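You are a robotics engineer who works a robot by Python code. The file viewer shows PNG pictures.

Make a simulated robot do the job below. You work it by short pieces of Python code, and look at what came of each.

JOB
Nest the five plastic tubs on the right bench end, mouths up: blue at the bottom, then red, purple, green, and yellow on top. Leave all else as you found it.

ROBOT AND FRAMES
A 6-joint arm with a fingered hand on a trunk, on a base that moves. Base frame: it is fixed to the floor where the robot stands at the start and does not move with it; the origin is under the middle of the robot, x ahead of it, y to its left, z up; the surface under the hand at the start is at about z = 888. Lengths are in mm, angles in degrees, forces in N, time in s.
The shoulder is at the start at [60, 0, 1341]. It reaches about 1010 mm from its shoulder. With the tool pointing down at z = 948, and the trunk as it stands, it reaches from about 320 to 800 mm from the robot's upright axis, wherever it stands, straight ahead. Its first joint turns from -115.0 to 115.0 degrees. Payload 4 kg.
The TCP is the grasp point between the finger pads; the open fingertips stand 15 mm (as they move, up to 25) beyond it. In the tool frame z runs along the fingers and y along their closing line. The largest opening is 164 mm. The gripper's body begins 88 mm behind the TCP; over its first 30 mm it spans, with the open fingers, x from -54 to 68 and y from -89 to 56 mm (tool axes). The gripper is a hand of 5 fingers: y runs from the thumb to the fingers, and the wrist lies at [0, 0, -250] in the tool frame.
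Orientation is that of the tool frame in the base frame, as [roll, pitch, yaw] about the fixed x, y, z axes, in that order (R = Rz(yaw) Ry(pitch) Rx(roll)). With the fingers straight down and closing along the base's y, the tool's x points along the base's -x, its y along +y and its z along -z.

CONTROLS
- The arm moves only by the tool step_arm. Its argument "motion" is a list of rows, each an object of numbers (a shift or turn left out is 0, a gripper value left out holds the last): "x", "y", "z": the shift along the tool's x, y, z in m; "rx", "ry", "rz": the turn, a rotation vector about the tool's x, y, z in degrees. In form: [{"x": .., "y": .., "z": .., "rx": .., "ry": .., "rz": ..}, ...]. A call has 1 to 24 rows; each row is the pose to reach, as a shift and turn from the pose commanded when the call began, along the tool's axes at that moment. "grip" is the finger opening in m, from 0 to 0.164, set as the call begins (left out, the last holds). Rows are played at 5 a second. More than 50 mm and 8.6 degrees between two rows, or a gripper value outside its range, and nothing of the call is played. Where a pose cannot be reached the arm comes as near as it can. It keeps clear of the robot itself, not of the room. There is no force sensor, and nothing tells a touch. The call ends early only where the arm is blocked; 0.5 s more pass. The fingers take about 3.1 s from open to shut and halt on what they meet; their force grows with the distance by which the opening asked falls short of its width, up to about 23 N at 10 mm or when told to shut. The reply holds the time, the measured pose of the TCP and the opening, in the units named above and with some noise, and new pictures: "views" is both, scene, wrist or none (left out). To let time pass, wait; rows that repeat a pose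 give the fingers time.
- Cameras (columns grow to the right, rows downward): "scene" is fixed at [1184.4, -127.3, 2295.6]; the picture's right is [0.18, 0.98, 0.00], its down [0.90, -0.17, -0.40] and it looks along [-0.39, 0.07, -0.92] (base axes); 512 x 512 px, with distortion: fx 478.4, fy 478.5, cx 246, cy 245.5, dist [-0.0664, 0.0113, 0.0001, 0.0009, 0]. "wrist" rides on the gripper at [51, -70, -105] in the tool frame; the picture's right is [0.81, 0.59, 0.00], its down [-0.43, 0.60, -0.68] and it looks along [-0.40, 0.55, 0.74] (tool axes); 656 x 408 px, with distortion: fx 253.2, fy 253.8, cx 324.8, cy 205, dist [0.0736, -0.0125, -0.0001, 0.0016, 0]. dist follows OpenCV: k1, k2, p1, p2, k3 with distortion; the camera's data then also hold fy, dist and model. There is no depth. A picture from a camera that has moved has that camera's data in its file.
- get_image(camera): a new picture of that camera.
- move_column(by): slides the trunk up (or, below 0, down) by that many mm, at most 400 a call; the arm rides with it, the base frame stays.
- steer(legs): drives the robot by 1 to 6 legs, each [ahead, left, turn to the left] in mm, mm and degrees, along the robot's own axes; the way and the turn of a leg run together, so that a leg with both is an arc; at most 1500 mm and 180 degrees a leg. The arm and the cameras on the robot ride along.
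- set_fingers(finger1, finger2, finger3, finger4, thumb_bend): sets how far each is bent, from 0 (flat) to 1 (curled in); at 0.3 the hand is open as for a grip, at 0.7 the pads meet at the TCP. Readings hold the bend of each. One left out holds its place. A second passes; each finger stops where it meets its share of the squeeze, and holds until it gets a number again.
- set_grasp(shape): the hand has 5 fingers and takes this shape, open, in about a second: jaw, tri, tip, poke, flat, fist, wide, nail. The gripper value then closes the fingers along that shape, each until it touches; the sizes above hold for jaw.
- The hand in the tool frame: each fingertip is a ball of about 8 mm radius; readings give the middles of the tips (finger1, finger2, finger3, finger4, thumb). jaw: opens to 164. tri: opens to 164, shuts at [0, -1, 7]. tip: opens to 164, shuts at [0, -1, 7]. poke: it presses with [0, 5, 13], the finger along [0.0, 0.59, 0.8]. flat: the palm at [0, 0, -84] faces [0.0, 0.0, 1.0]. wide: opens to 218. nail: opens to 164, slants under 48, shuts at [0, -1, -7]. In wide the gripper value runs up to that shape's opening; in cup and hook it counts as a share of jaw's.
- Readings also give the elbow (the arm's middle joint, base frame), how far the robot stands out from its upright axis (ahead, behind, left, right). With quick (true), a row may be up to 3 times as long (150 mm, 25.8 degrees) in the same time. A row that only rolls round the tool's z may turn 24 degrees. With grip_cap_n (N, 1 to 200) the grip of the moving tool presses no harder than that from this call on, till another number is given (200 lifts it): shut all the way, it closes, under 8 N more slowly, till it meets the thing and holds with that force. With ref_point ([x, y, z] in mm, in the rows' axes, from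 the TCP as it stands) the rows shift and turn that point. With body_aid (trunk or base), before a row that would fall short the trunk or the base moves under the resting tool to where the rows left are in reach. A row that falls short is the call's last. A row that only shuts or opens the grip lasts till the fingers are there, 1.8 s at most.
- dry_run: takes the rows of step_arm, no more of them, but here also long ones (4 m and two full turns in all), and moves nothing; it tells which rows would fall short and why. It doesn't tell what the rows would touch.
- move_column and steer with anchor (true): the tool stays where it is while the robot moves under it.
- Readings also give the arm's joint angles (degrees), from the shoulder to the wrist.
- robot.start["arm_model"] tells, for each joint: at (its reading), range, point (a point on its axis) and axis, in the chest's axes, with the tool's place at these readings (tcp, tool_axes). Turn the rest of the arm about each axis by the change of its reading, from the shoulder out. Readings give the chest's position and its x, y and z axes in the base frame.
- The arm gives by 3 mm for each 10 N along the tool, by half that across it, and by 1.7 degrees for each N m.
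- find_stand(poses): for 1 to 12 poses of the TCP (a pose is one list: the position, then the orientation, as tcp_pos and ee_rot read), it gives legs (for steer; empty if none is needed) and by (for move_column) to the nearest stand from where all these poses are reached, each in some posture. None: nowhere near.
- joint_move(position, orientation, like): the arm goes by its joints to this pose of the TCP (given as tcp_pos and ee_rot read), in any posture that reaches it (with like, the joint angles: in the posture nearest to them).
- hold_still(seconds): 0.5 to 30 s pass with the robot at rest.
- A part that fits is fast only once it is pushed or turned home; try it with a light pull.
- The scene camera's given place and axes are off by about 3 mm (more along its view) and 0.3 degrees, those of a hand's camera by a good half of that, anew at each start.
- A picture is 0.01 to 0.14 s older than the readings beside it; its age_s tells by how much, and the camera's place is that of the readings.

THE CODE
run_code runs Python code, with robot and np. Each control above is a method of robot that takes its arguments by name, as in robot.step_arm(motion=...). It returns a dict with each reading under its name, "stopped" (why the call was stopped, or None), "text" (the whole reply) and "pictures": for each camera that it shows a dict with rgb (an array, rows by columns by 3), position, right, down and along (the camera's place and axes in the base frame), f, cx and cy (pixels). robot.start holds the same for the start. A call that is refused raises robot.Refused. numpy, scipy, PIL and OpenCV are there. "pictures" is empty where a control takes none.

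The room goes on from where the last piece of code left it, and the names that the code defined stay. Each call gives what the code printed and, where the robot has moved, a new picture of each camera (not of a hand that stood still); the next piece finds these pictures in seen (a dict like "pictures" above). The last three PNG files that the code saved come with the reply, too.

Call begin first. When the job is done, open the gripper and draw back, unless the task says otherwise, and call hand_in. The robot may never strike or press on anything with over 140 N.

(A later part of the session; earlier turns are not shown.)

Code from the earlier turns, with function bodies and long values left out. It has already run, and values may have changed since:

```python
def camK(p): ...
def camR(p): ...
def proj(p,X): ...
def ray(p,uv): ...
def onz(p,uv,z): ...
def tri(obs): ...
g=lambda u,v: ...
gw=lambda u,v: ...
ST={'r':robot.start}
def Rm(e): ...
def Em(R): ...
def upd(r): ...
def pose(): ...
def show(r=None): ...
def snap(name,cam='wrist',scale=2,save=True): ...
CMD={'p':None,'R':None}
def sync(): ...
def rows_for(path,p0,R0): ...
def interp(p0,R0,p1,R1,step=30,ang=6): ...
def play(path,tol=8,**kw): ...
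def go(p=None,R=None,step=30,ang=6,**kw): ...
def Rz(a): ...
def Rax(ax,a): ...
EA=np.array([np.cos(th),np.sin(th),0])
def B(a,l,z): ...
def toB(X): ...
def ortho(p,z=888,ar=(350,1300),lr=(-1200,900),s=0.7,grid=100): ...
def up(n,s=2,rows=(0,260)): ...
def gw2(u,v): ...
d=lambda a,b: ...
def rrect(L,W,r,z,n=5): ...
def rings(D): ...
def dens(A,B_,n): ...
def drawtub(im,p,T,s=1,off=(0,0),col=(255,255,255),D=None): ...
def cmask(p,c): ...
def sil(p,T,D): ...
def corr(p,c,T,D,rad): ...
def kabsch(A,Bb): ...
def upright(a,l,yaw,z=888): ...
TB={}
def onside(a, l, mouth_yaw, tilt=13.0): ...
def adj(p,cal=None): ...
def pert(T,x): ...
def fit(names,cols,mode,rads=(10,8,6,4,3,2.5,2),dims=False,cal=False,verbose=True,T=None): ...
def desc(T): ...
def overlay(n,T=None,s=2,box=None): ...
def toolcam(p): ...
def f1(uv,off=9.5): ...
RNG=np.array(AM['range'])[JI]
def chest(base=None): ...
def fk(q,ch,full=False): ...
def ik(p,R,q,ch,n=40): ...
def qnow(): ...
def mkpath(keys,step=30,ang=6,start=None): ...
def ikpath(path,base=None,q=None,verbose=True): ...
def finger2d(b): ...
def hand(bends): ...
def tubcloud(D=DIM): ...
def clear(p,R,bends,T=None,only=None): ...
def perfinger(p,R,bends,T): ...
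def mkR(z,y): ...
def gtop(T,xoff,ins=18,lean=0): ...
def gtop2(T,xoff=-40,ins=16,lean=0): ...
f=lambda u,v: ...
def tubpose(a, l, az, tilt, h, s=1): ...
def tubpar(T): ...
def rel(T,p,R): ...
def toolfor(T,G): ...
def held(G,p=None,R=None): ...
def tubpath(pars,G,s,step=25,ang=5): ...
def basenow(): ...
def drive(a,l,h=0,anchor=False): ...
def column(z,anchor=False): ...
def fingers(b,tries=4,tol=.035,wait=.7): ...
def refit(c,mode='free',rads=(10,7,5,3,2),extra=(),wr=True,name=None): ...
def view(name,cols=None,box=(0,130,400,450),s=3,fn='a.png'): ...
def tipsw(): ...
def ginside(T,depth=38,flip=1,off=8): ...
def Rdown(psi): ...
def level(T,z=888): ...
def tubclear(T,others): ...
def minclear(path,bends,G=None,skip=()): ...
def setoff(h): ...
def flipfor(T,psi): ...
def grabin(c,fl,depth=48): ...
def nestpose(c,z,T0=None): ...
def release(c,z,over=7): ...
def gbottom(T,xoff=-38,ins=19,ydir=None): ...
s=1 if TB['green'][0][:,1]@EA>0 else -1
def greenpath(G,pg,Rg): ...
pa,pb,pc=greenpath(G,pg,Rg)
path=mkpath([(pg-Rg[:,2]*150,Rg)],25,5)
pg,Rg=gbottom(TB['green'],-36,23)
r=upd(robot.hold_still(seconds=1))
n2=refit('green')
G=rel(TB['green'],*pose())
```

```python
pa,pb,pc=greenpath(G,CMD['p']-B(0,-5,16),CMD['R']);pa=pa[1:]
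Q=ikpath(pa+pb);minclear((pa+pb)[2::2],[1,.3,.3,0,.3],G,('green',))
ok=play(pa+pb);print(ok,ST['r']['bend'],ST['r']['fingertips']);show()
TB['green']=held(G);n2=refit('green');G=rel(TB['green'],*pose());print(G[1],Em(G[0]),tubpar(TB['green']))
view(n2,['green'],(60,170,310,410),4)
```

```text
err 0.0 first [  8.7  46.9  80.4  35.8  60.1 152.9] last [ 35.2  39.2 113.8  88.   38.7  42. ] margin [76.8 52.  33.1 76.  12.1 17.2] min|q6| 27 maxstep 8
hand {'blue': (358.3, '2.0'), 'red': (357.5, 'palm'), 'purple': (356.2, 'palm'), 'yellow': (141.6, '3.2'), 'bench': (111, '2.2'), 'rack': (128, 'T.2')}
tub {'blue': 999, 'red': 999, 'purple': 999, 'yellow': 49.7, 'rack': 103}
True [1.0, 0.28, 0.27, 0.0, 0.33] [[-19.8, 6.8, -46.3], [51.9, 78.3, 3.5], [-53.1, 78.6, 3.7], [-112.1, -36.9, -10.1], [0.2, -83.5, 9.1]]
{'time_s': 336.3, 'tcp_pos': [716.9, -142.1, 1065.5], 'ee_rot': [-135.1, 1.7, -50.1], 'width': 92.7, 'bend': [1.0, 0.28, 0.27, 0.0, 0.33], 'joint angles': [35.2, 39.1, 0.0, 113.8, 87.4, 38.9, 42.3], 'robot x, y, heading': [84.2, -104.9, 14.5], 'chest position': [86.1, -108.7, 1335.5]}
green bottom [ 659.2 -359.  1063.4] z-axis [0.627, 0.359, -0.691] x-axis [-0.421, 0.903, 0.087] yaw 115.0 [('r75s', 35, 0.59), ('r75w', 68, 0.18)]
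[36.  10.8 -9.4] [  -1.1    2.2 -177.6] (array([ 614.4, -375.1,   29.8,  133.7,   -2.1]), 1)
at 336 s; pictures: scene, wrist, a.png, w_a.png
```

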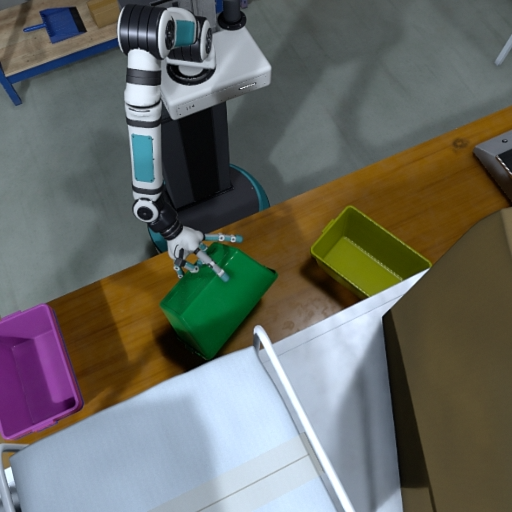

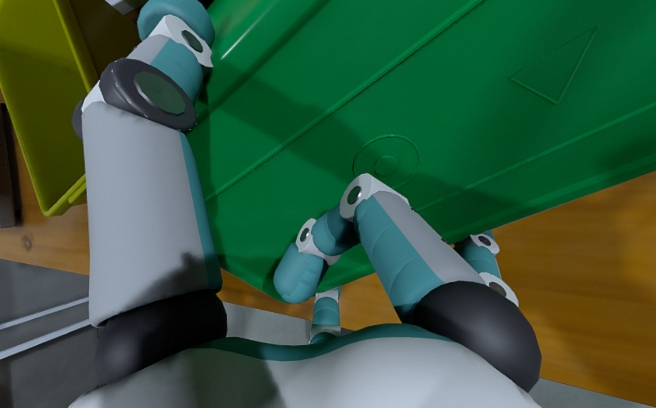

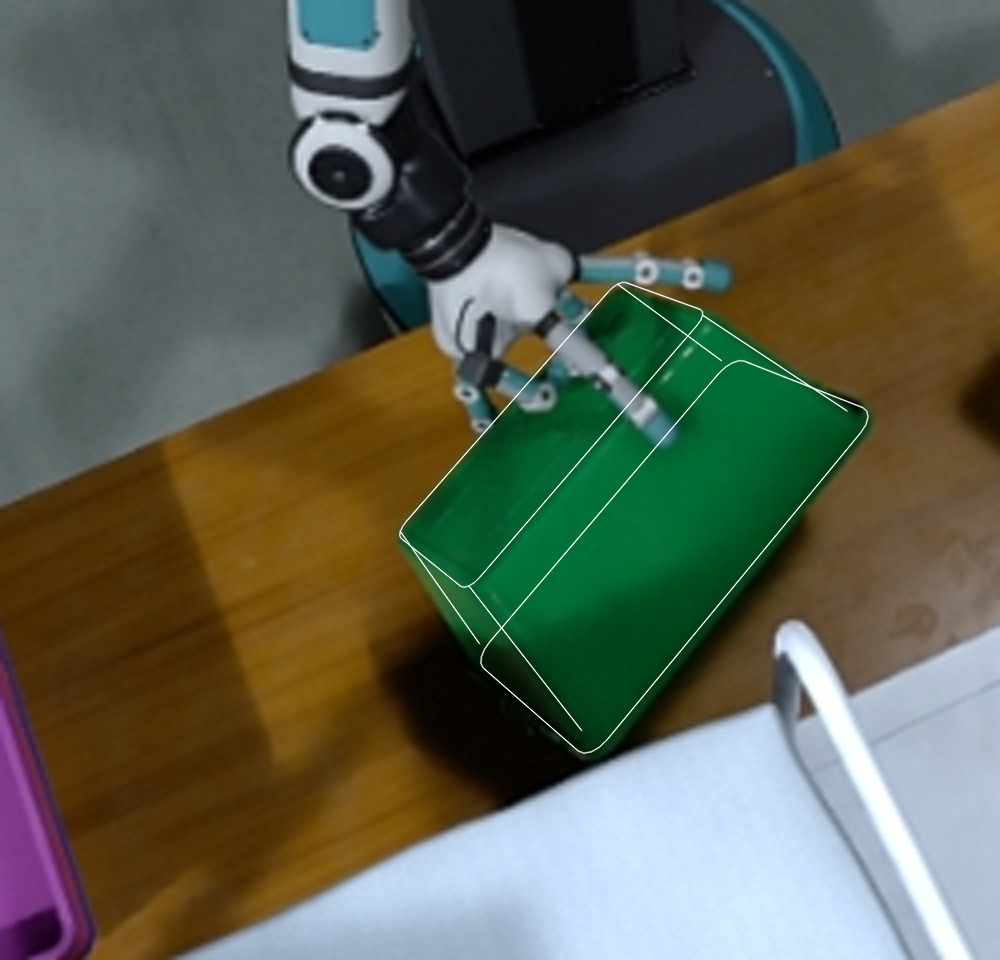

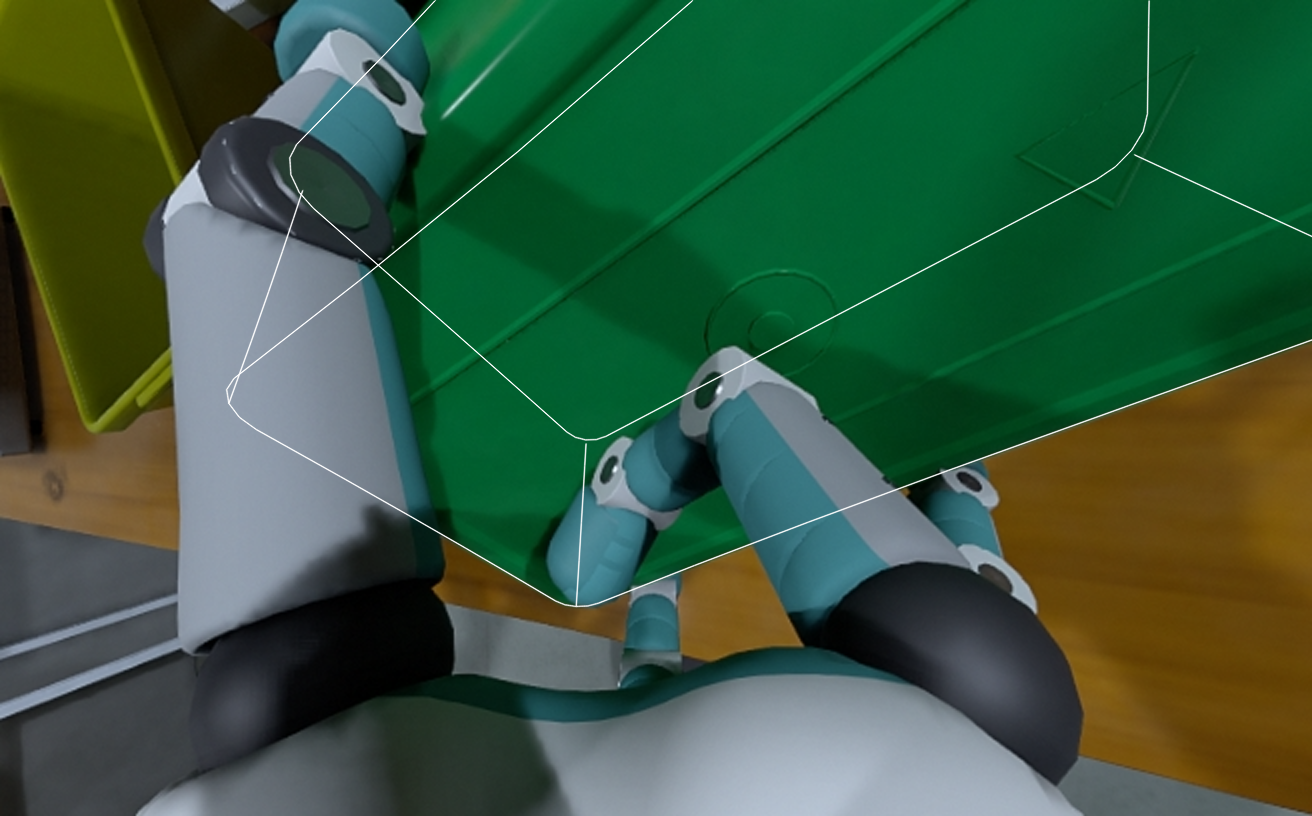

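```python
G=(Rm([0,-.5,179.5]),np.array([38,-4,-17.]));print(tubpar(held(G)))
print(go(CMD['p']+[0,0,10],step=5))
drive(-160,-230,0,anchor=True);print(ST['r']['fingertips'])
column(1100,anchor=True);show()
x0,s_=tubpar(held(G));print(x0,s_,s)
pc=tubpath([x0,[640,-380,25,88,22],[640,-380,25,88,8]],G,s,10,2);ikpath(pc)
print(clear(*toolfor(tubpose(640,-380,25,88,0,s),G),[1,.27,.27,0,.3],T={}))
TB['green']=held(G);snap('xs',cam='scene',save=False);snap('xw',save=False);view('x',['green'],(60,170,310,410),4)
```

```text
(array([ 620.7, -378.8,   26.1,  135.1,   21.9]), 1)
True
base [-157.8 -231.2   -0.2 1335.6] tcp [ 658.4 -318.2 1074.4]
[[-19.8, 6.8, -46.3], [51.9, 78.3, 3.5], [-53.1, 78.6, 3.7], [-112.1, -36.9, -10.1], [0.2, -83.5, 9.1]]
base [-157.8 -231.2   -0.2 1101. ] tcp [ 658.5 -317.7 1074.4]
{'time_s': 347.6, 'tcp_pos': [717.8, -139.1, 1074.4], 'ee_rot': [-135.0, 1.5, -50.4], 'width': 92.6, 'bend': [1.0, 0.28, 0.27, 0.0, 0.33], 'joint angles': [15.1, 34.2, 0.0, 78.2, 46.4, 40.6, 111.5], 'robot x, y, heading': [-93.6, -263.8, 14.6], 'chest position': [-93.0, -265.7, 1101.0]}
[ 622.1 -376.    25.6  135.    31.4] 1 1
err 0.0 first [ 15.5  34.2  79.9  50.6  39.2 106.2] last [ 22.6  50.4  95.8 127.6  70.1  26.6] margin [89.4 51.4 49.8 36.4 10.9 65.8] min|q6| 37 maxstep 5
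{'bench': (10, '2.2'), 'rack': (300, '2.2')}
at 348 s; pictures: scene, wrist, a.png, w_a.png
```

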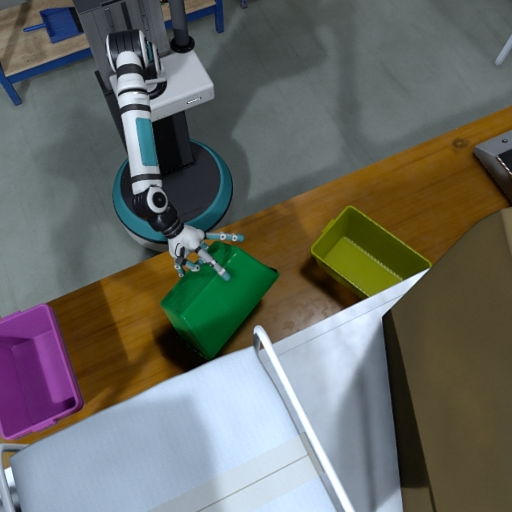

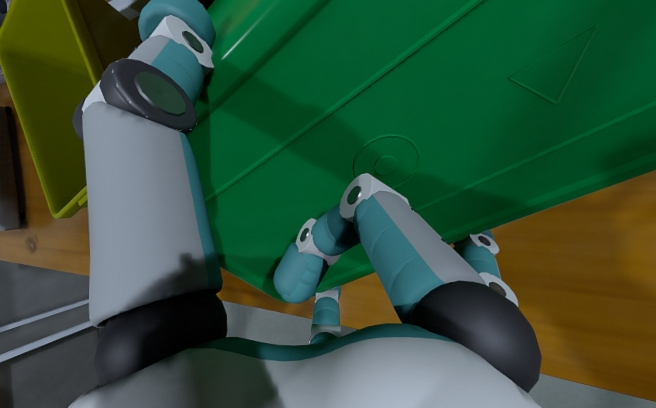

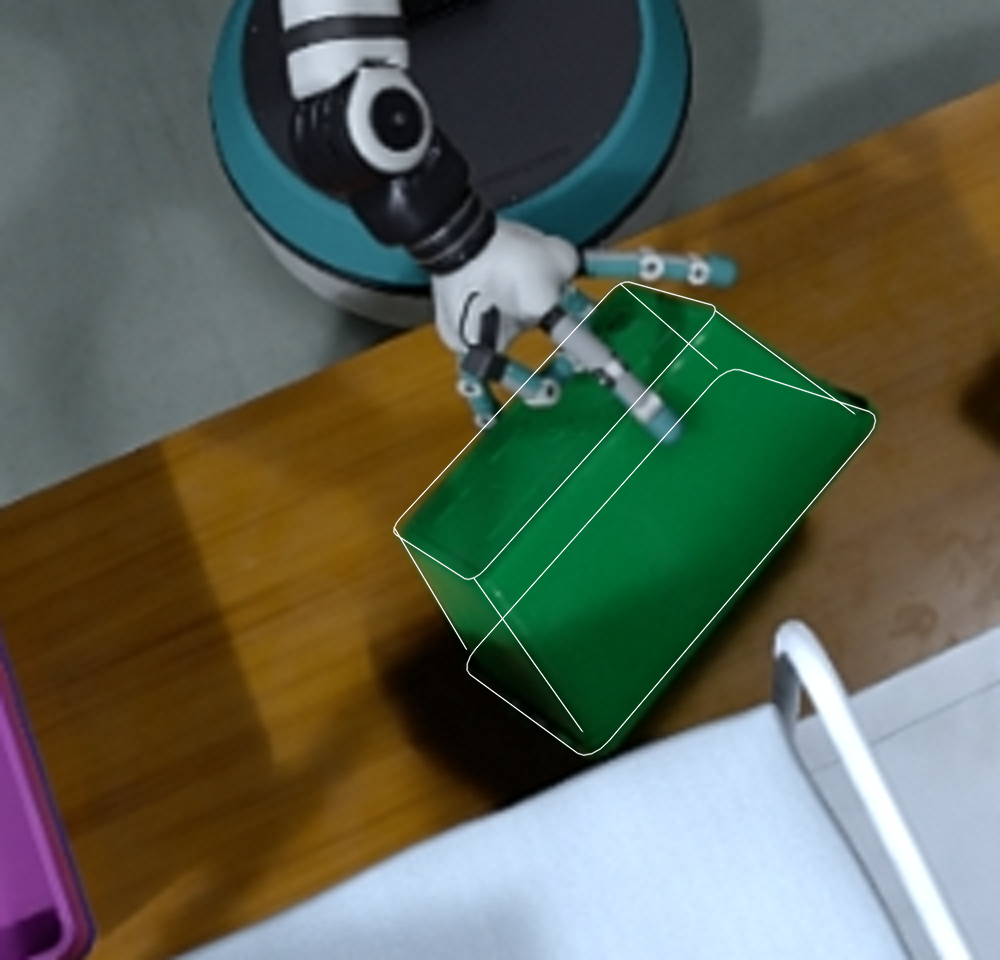

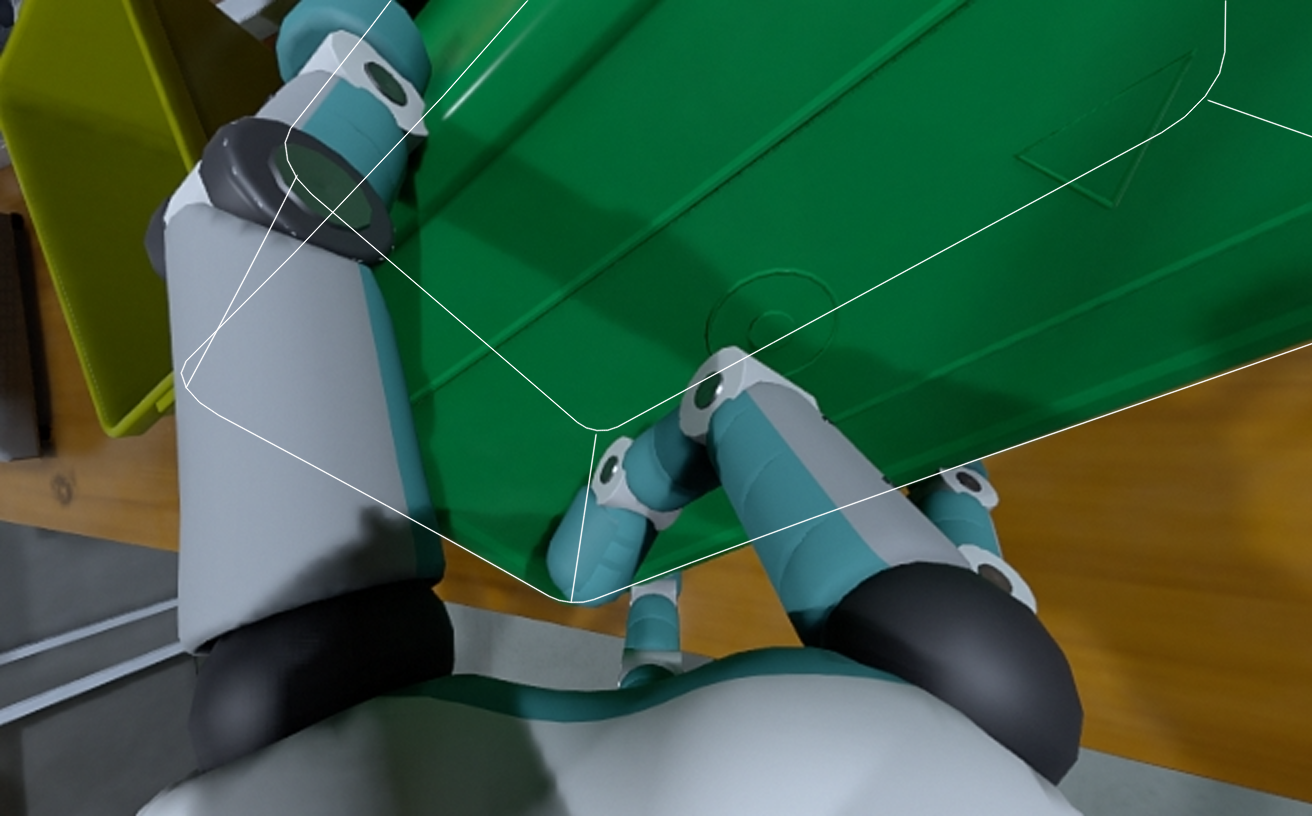

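```python
print(play(pc));upd(robot.hold_still(seconds=.5));show();print(tipsw())
TB['green']=held(G);snap('xs',cam='scene',save=False);snap('xw',save=False);view('x',['green'],(60,170,310,410),4);print(tubpar(TB['green']))
```

```text
True
{'time_s': 353.9, 'tcp_pos': [703.4, -166.6, 991.0], 'ee_rot': [-87.8, 0.7, -49.8], 'width': 92.1, 'bend': [1.0, 0.28, 0.27, 0.0, 0.33], 'joint angles': [22.7, 50.0, 0.0, 96.3, 127.7, 70.3, 26.7], 'robot x, y, heading': [-93.6, -263.8, 14.6], 'chest position': [-92.9, -266.0, 1101.0]}
[[ 587.5 -342.3  982.7]
 [ 665.7 -383.2  912.1]
 [ 620.5 -288.9  913.3]
 [ 579.3 -244.7 1028.9]
 [ 644.1 -339.4 1072.8]]
(array([ 640.7, -380.9,   24.9,   87.8,    8.8]), 1)
at 354 s; pictures: scene, wrist, a.png, w_a.png
```

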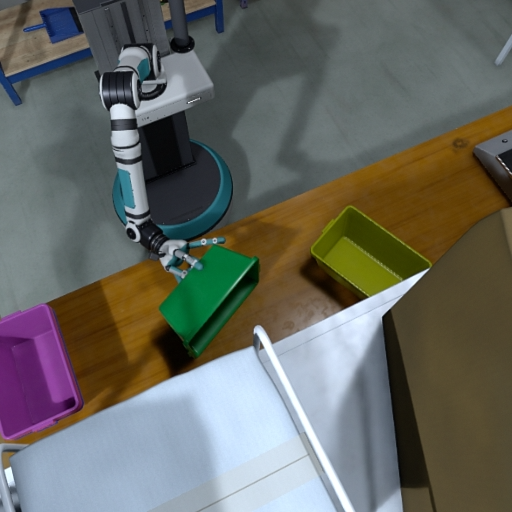

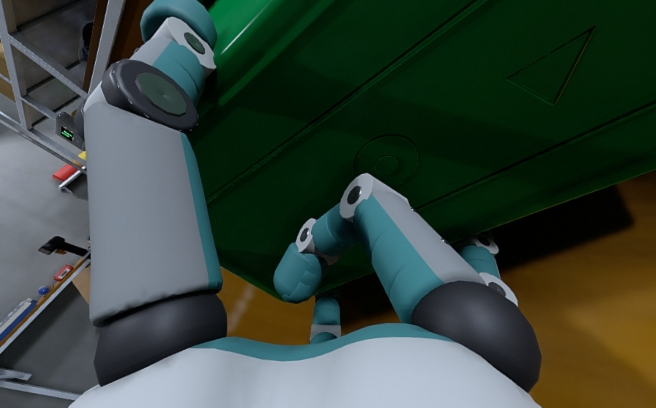

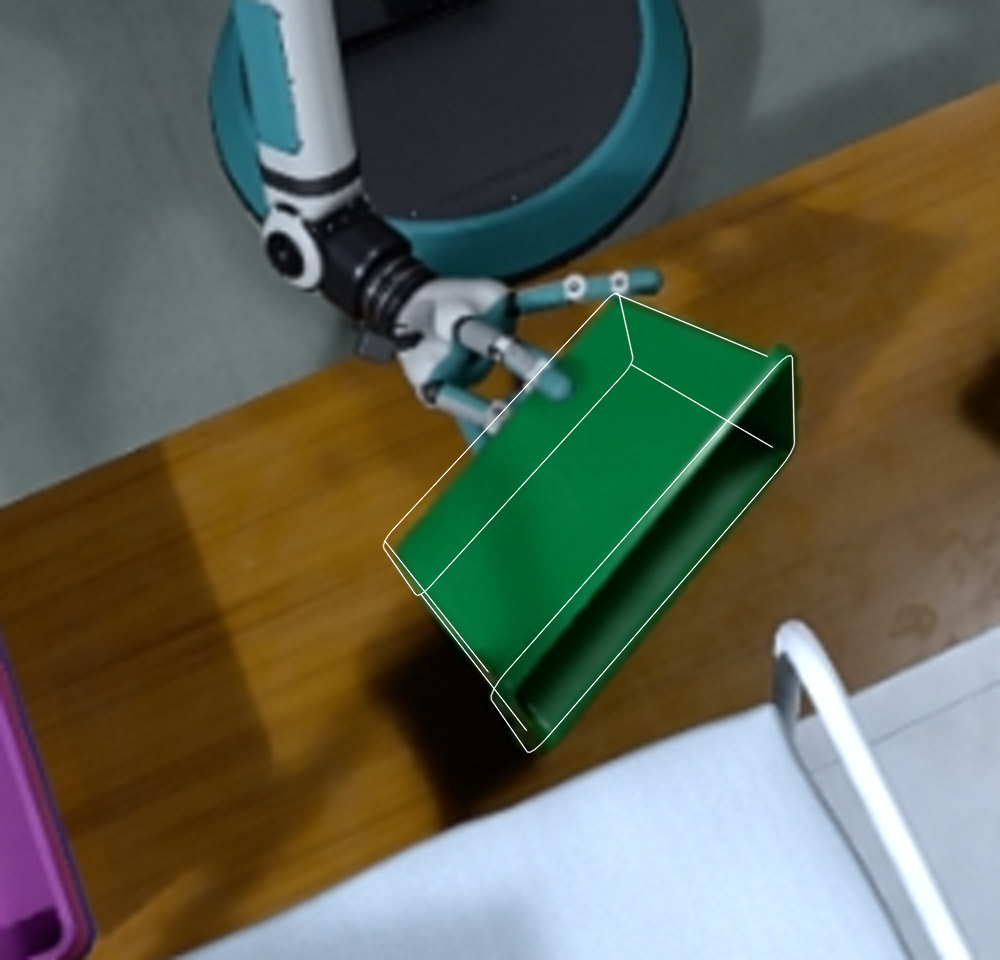

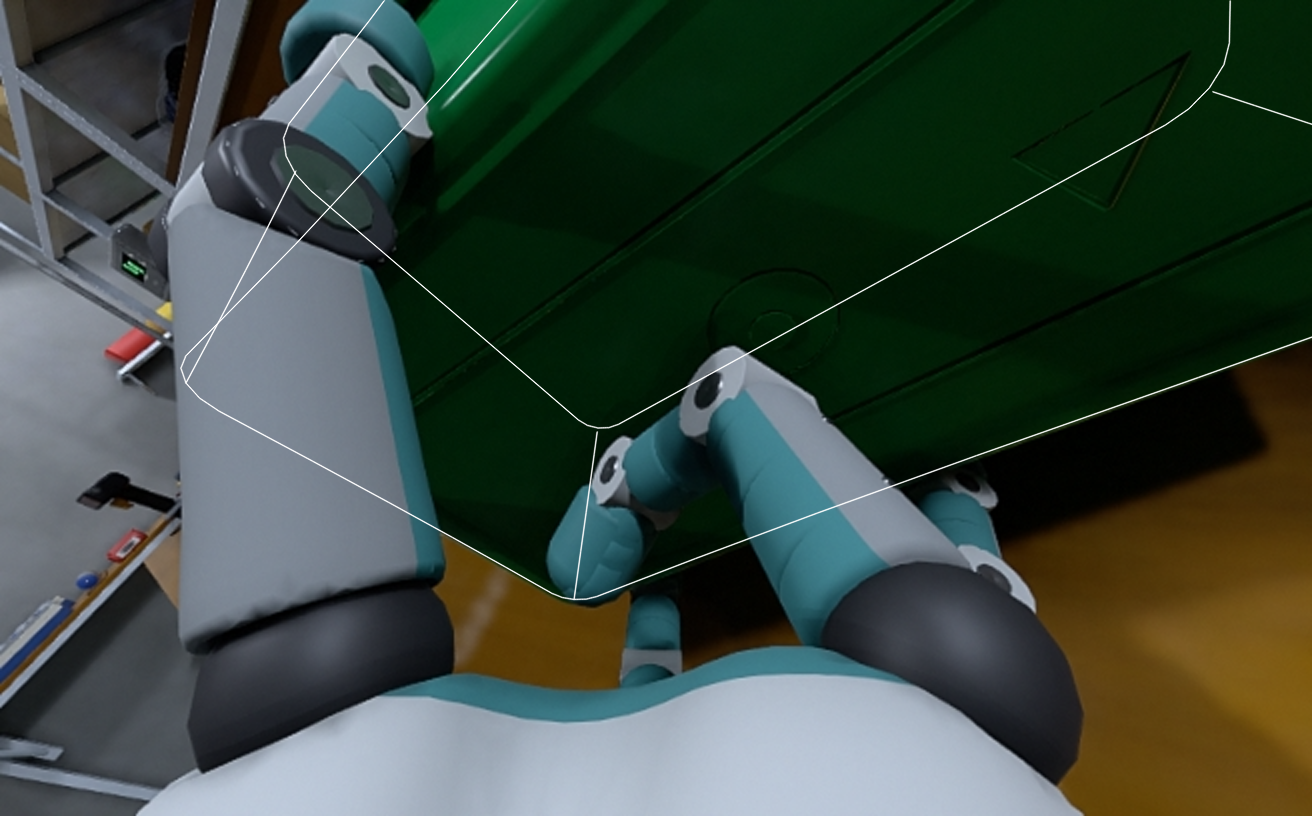

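```python
setoff(7)
print(go(CMD['p']-CMD['R'][:,2]*15+[0,0,10],step=6));upd(robot.hold_still(seconds=1))
TB['green']=tubpose(668,-372,20,75.6,0,s);n2=refit('green','side',rads=(20,14,10,7,5,3,2));view(n2,['green'],(60,170,310,410),4);show();print(tubpar(TB['green']))
```

```text
True
[1.0, 0.27, 0.26, 0.0, 0.16] [[-19.8, 6.8, -46.3], [52.2, 77.6, 3.2], [-52.4, 80.2, 4.4], [-112.1, -36.9, -10.1], [-0.2, -114.3, -7.2]]
-2.408955978389713
True
True
True
green bottom [ 673.9 -362.3  954.2] z-axis [0.922, 0.284, 0.264] x-axis [-0.297, 0.955, 0.009] yaw 107.3 [('r79s', 62, 0.55), ('r79w', 100, 0.35)]
{'time_s': 364.9, 'tcp_pos': [665.2, -199.6, 991.0], 'ee_rot': [-87.8, 0.4, -49.7], 'width': 97.4, 'bend': [0.68, 0.27, 0.26, 0.0, 0.27], 'joint angles': [26.8, 47.2, 0.0, 103.0, 124.8, 74.5, 24.6], 'robot x, y, heading': [-93.6, -263.8, 14.6], 'chest position': [-94.0, -265.8, 1100.8]}
(array([ 690.9, -356.3,   17.1,   74.7,   -0.5]), 1)
at 365 s; pictures: scene, wrist, a.png, w_a.png
```

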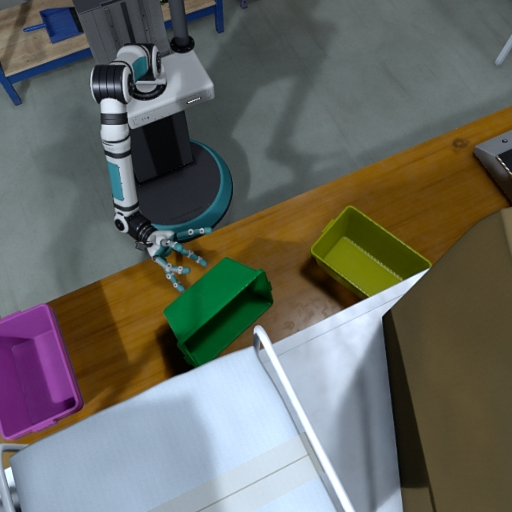

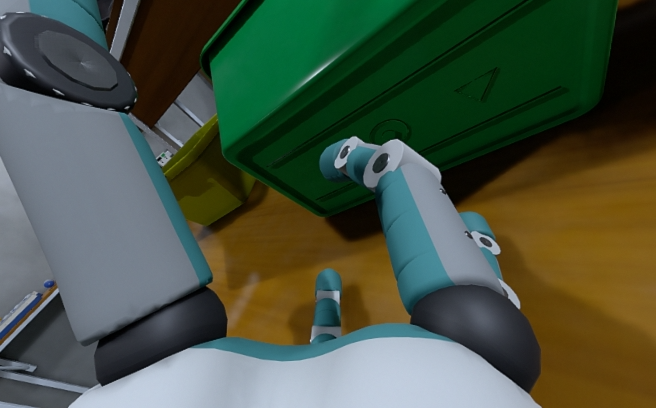

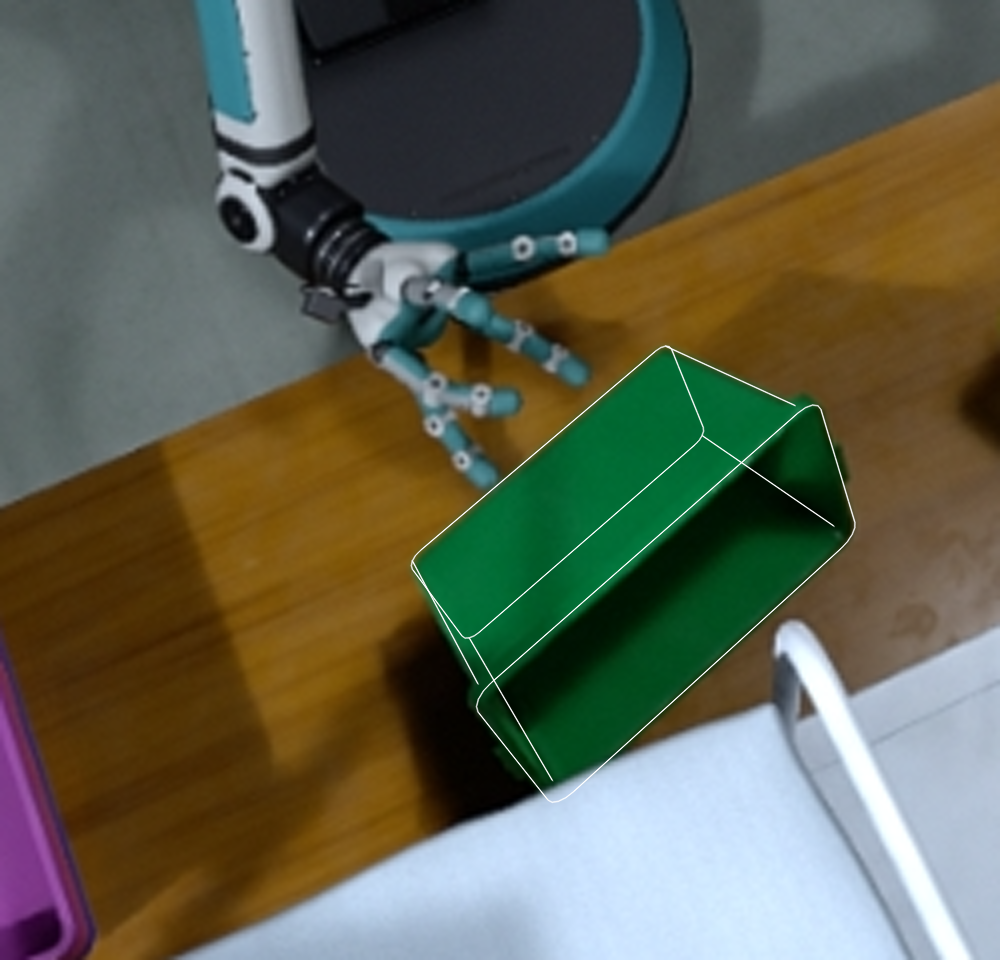

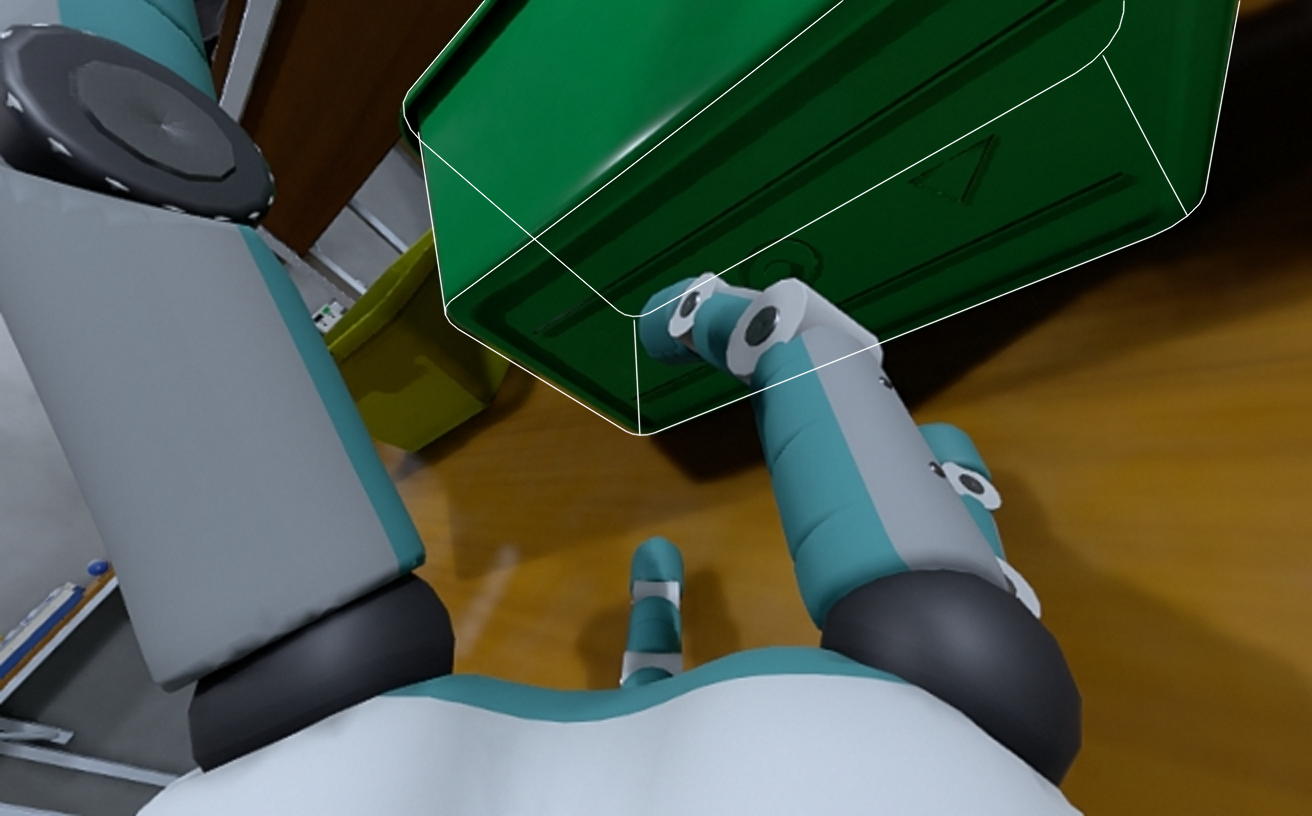

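```python
print(go(CMD['p']+[0,0,100],step=20))
column(1300)
fingers([None,.15,.15,0,.2]);fingers([1,None,None,None,None])
pg,Rg=gtop2(TB['green'],-40,19)
pa=mkpath([(pg-Rg[:,2]*160,Rg)],25,4);Q=ikpath(pa);ikpath(mkpath([(pg,Rg)],start=pa[-1]),None,Q[-1]);minclear(pa,[1,.15,.15,0,.2])
mg=np.minimum(Q-RNG[:,0],RNG[:,1]-Q).min()
if mg>3:
    print(play(pa));upd(robot.hold_still(seconds=.5));snap('d1',save=False)
    print(go(pg-Rg[:,2]*80));upd(robot.hold_still(seconds=.5))
    n2=refit('green','side',rads=(8,5,3,2),extra=['d1']);view(n2,['green'],(60,170,310,410),4);show()
```

```text
True
base [-157.8 -231.2   -0.2 1297.7] tcp [ 591.7 -365.5 1286.5]
[0.68, 0.15, 0.15, 0.0, 0.19] [[10.7, -3.0, 7.1], [63.9, 88.7, -2.6], [-63.5, 87.2, -3.1], [-112.1, -36.9, -10.1], [0.0, -103.0, 0.1]]
[1.0, 0.15, 0.15, 0.0, 0.31] [[-19.9, 6.9, -46.8], [63.9, 88.7, -2.6], [-63.5, 87.2, -3.1], [-112.1, -36.9, -10.1], [0.0, -103.0, 0.1]]
err 0.0 first [ 26.5  34.1 105.2 119.8  64.8  35.2] last [ 12.   40.7  74.4  19.5  43.1 139. ] margin [85.5 48.1 41.8 44.2 16.2 33. ] min|q6| 32 maxstep 10
err 0.0 first [ 11.5  44.   72.4  19.7  41.8 139. ] last [  9.1  63.2  55.8  19.4  38.6 140.9] margin [100.5  62.   53.8 144.1  39.2  31.1] min|q6| 39 maxstep 4
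hand {'green': (137.1, 'T.2'), 'blue': (348.4, '2.2'), 'red': (345.0, '2.2'), 'purple': (343.2, '2.2'), 'yellow': (270.8, '4.2'), 'bench': (248, '2.2'), 'rack': (245, 'T.2')}
True
True
green bottom [ 673.5 -363.3  955.7] z-axis [0.923, 0.287, 0.256] x-axis [-0.298, 0.955, 0.005] yaw 107.3 [('r81s', 50, 0.56), ('r81w', 142, 0.34), ('d1', 99, 1.17)]
{'time_s': 381.0, 'tcp_pos': [726.1, -141.9, 1109.7], 'ee_rot': [-153.6, 0.5, -58.0], 'width': 105.0, 'bend': [1.0, 0.15, 0.15, 0.0, 0.31], 'joint angles': [10.5, 50.1, 0.0, 68.5, 19.9, 39.5, 139.1], 'robot x, y, heading': [-93.6, -263.8, 14.6], 'chest position': [-92.1, -266.7, 1299.5]}
at 381 s; pictures: scene, wrist, a.png, w_a.png
```

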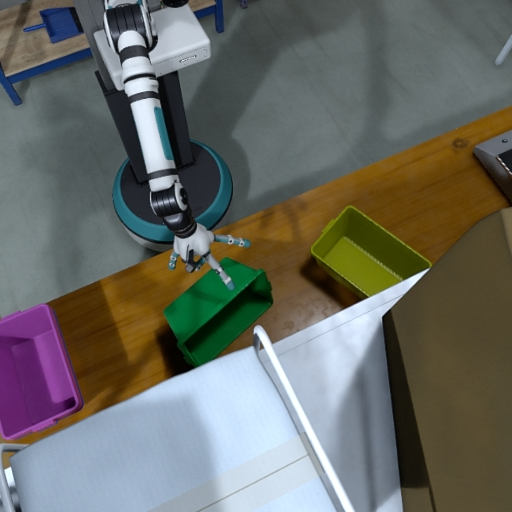

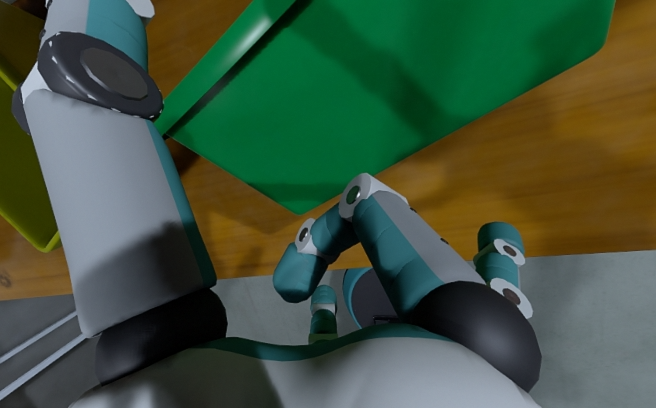

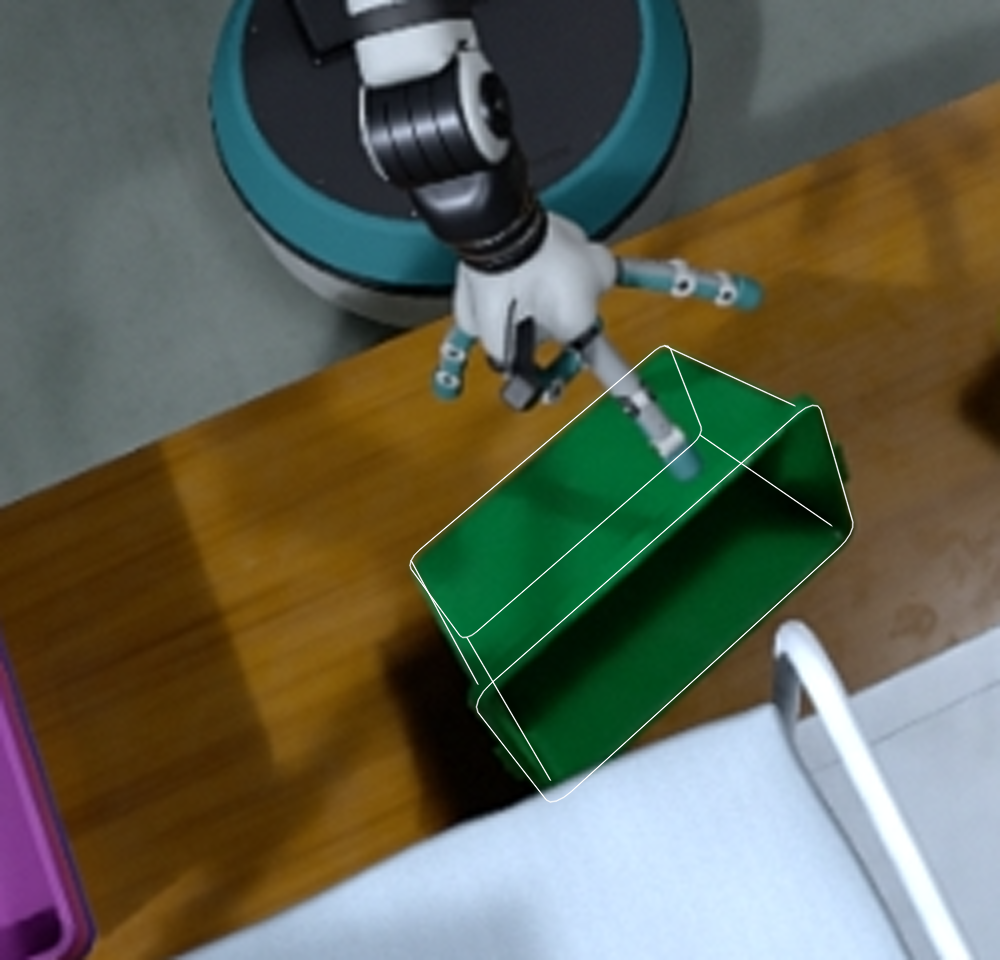

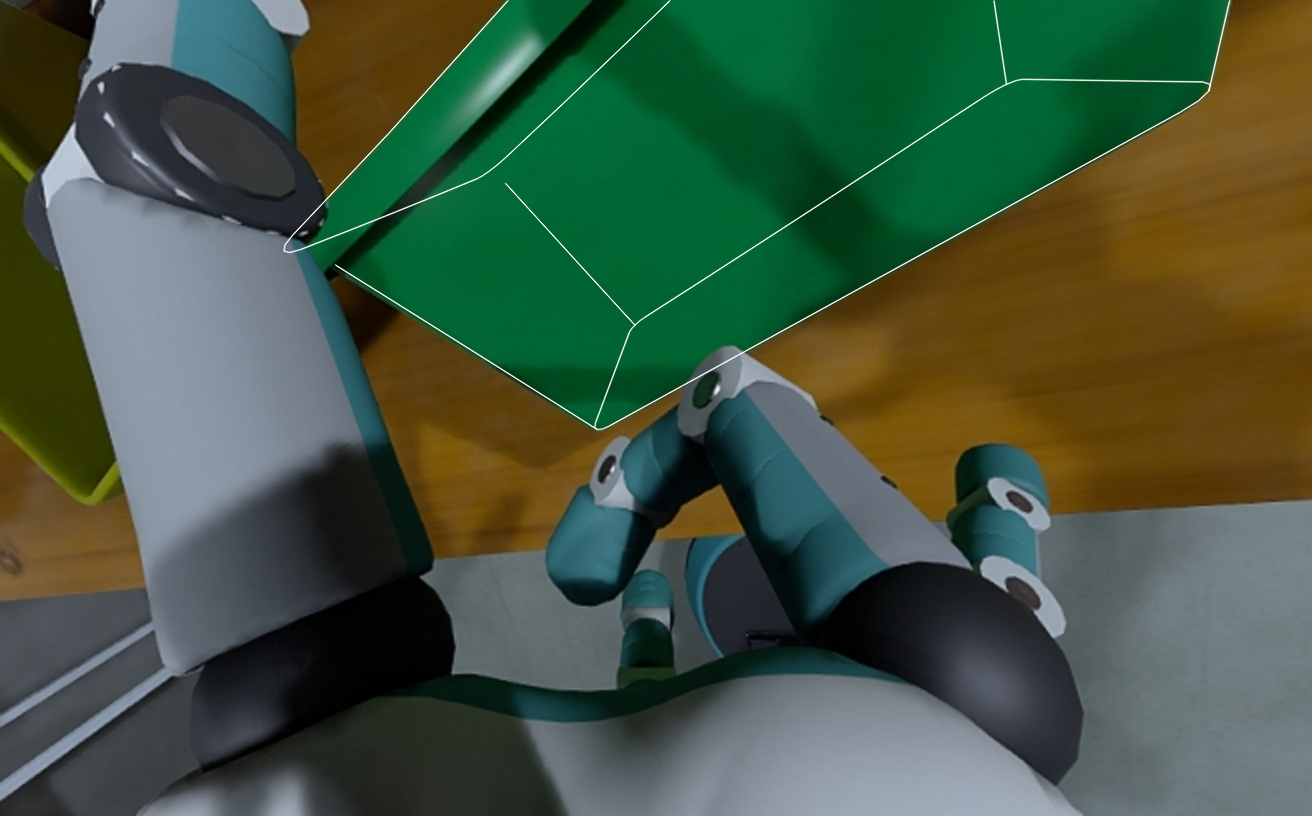

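```python
pg,Rg=gtop2(TB['green'],-40,19)
print(go(pg,Rg,step=12));upd(robot.hold_still(seconds=.5));print(pose()[0]-pg)
r=upd(robot.set_fingers(finger2=.27,finger3=.27,thumb_bend=.26));print(r['bend'],r['fingertips'])
r=upd(robot.set_fingers(finger2=.5,finger3=.5,thumb_bend=.5));r=upd(robot.hold_still(seconds=1.5));print(r['bend'],r['fingertips'])
n=refit('green','side',rads=(14,10,7,5,3,2));G=rel(TB['green'],*pose());print(G[1],Em(G[0]))
print(go(CMD['p']+B(0,0,20),step=4));r=upd(robot.hold_still(seconds=1));print(r['bend'],r['fingertips'])
TB['green']=held(G);n2=refit('green');G=rel(TB['green'],*pose());print(G[1],Em(G[0]))
view(n2,['green'],(60,170,310,410),4)
x0,s=tubpar(TB['green']);print(x0)
pc=tubpath([x0,[725,-400,25,52,20]],G,s,step=14,ang=2.5);Q=ikpath(pc);minclear(pc[::2],[1,.28,.28,0,.34],G,('green',))
b=basenow();b[3]=1130
pd=tubpath([[725,-400,25,52,20],[745,-400,25,11,20],[745,-400,25,11,0]],G,s);Qd=ikpath(pd,b,Q[-1])
```

```text
True
[-2.   2.7  2.4]
[1.0, 0.26, 0.27, 0.0, 0.31] [[-19.9, 6.9, -46.8], [55.1, 76.2, 5.6], [-54.7, 75.2, 4.6], [-112.1, -36.9, -10.1], [-0.5, -95.6, 3.3]]
[1.0, 0.29, 0.28, 0.0, 0.33] [[-19.9, 6.9, -46.8], [51.2, 75.9, 5.6], [-50.8, 77.2, 6.6], [-112.1, -36.9, -10.1], [0.1, -80.8, 8.7]]
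green bottom [ 668.6 -363.3  956.9] z-axis [0.922, 0.294, 0.25] x-axis [-0.303, 0.953, -0.004] yaw 107.6 [('r83s', 35, 0.81), ('r83w', 141, 0.16)]
[41.4 81.3 57.5] [-78.4  -0.  179.6]
True
[1.0, 0.28, 0.28, 0.0, 0.34] [[-19.9, 6.9, -46.8], [50.4, 77.5, 6.3], [-50.8, 76.9, 4.5], [-112.1, -36.9, -10.1], [0.4, -79.4, 10.5]]
green bottom [ 668.4 -364.7  970.9] z-axis [0.922, 0.291, 0.254] x-axis [-0.304, 0.953, 0.013] yaw 107.7 [('r85s', 49, 0.51), ('r85w', 137, 0.21)]
[41.5 81.3 57.7] [-78.7   0.5 179.8]
[ 684.7 -358.6   17.5   75.3   14.4]
err 0.0 first [  9.6  59.5  60.2  21.4  36.5 137.7] last [20.  56.2 75.4 76.5 33.2 73.3] margin [92.  73.4 58.2 87.5 44.5 34.3] min|q6| 29 maxstep 8
hand {'blue': (308.3, '2.1'), 'red': (309.2, '2.0'), 'purple': (310.7, 'palm'), 'yellow': (174.9, '4.2'), 'bench': (106, '3.2'), 'rack': (196, 'T.2')}
tub {'blue': 999, 'red': 999, 'purple': 999, 'yellow': 999, 'rack': 80}
err 0.0 first [21.6 40.9 79.  68.1 38.9 85.6] last [ 30.4  55.6  91.6 120.4  72.1  28.2] margin [81.6 58.3 53.6 43.6  8.9 86.4] min|q6| 39 maxstep 11
at 390 s; pictures: scene, wrist, a.png, w_a.png
```

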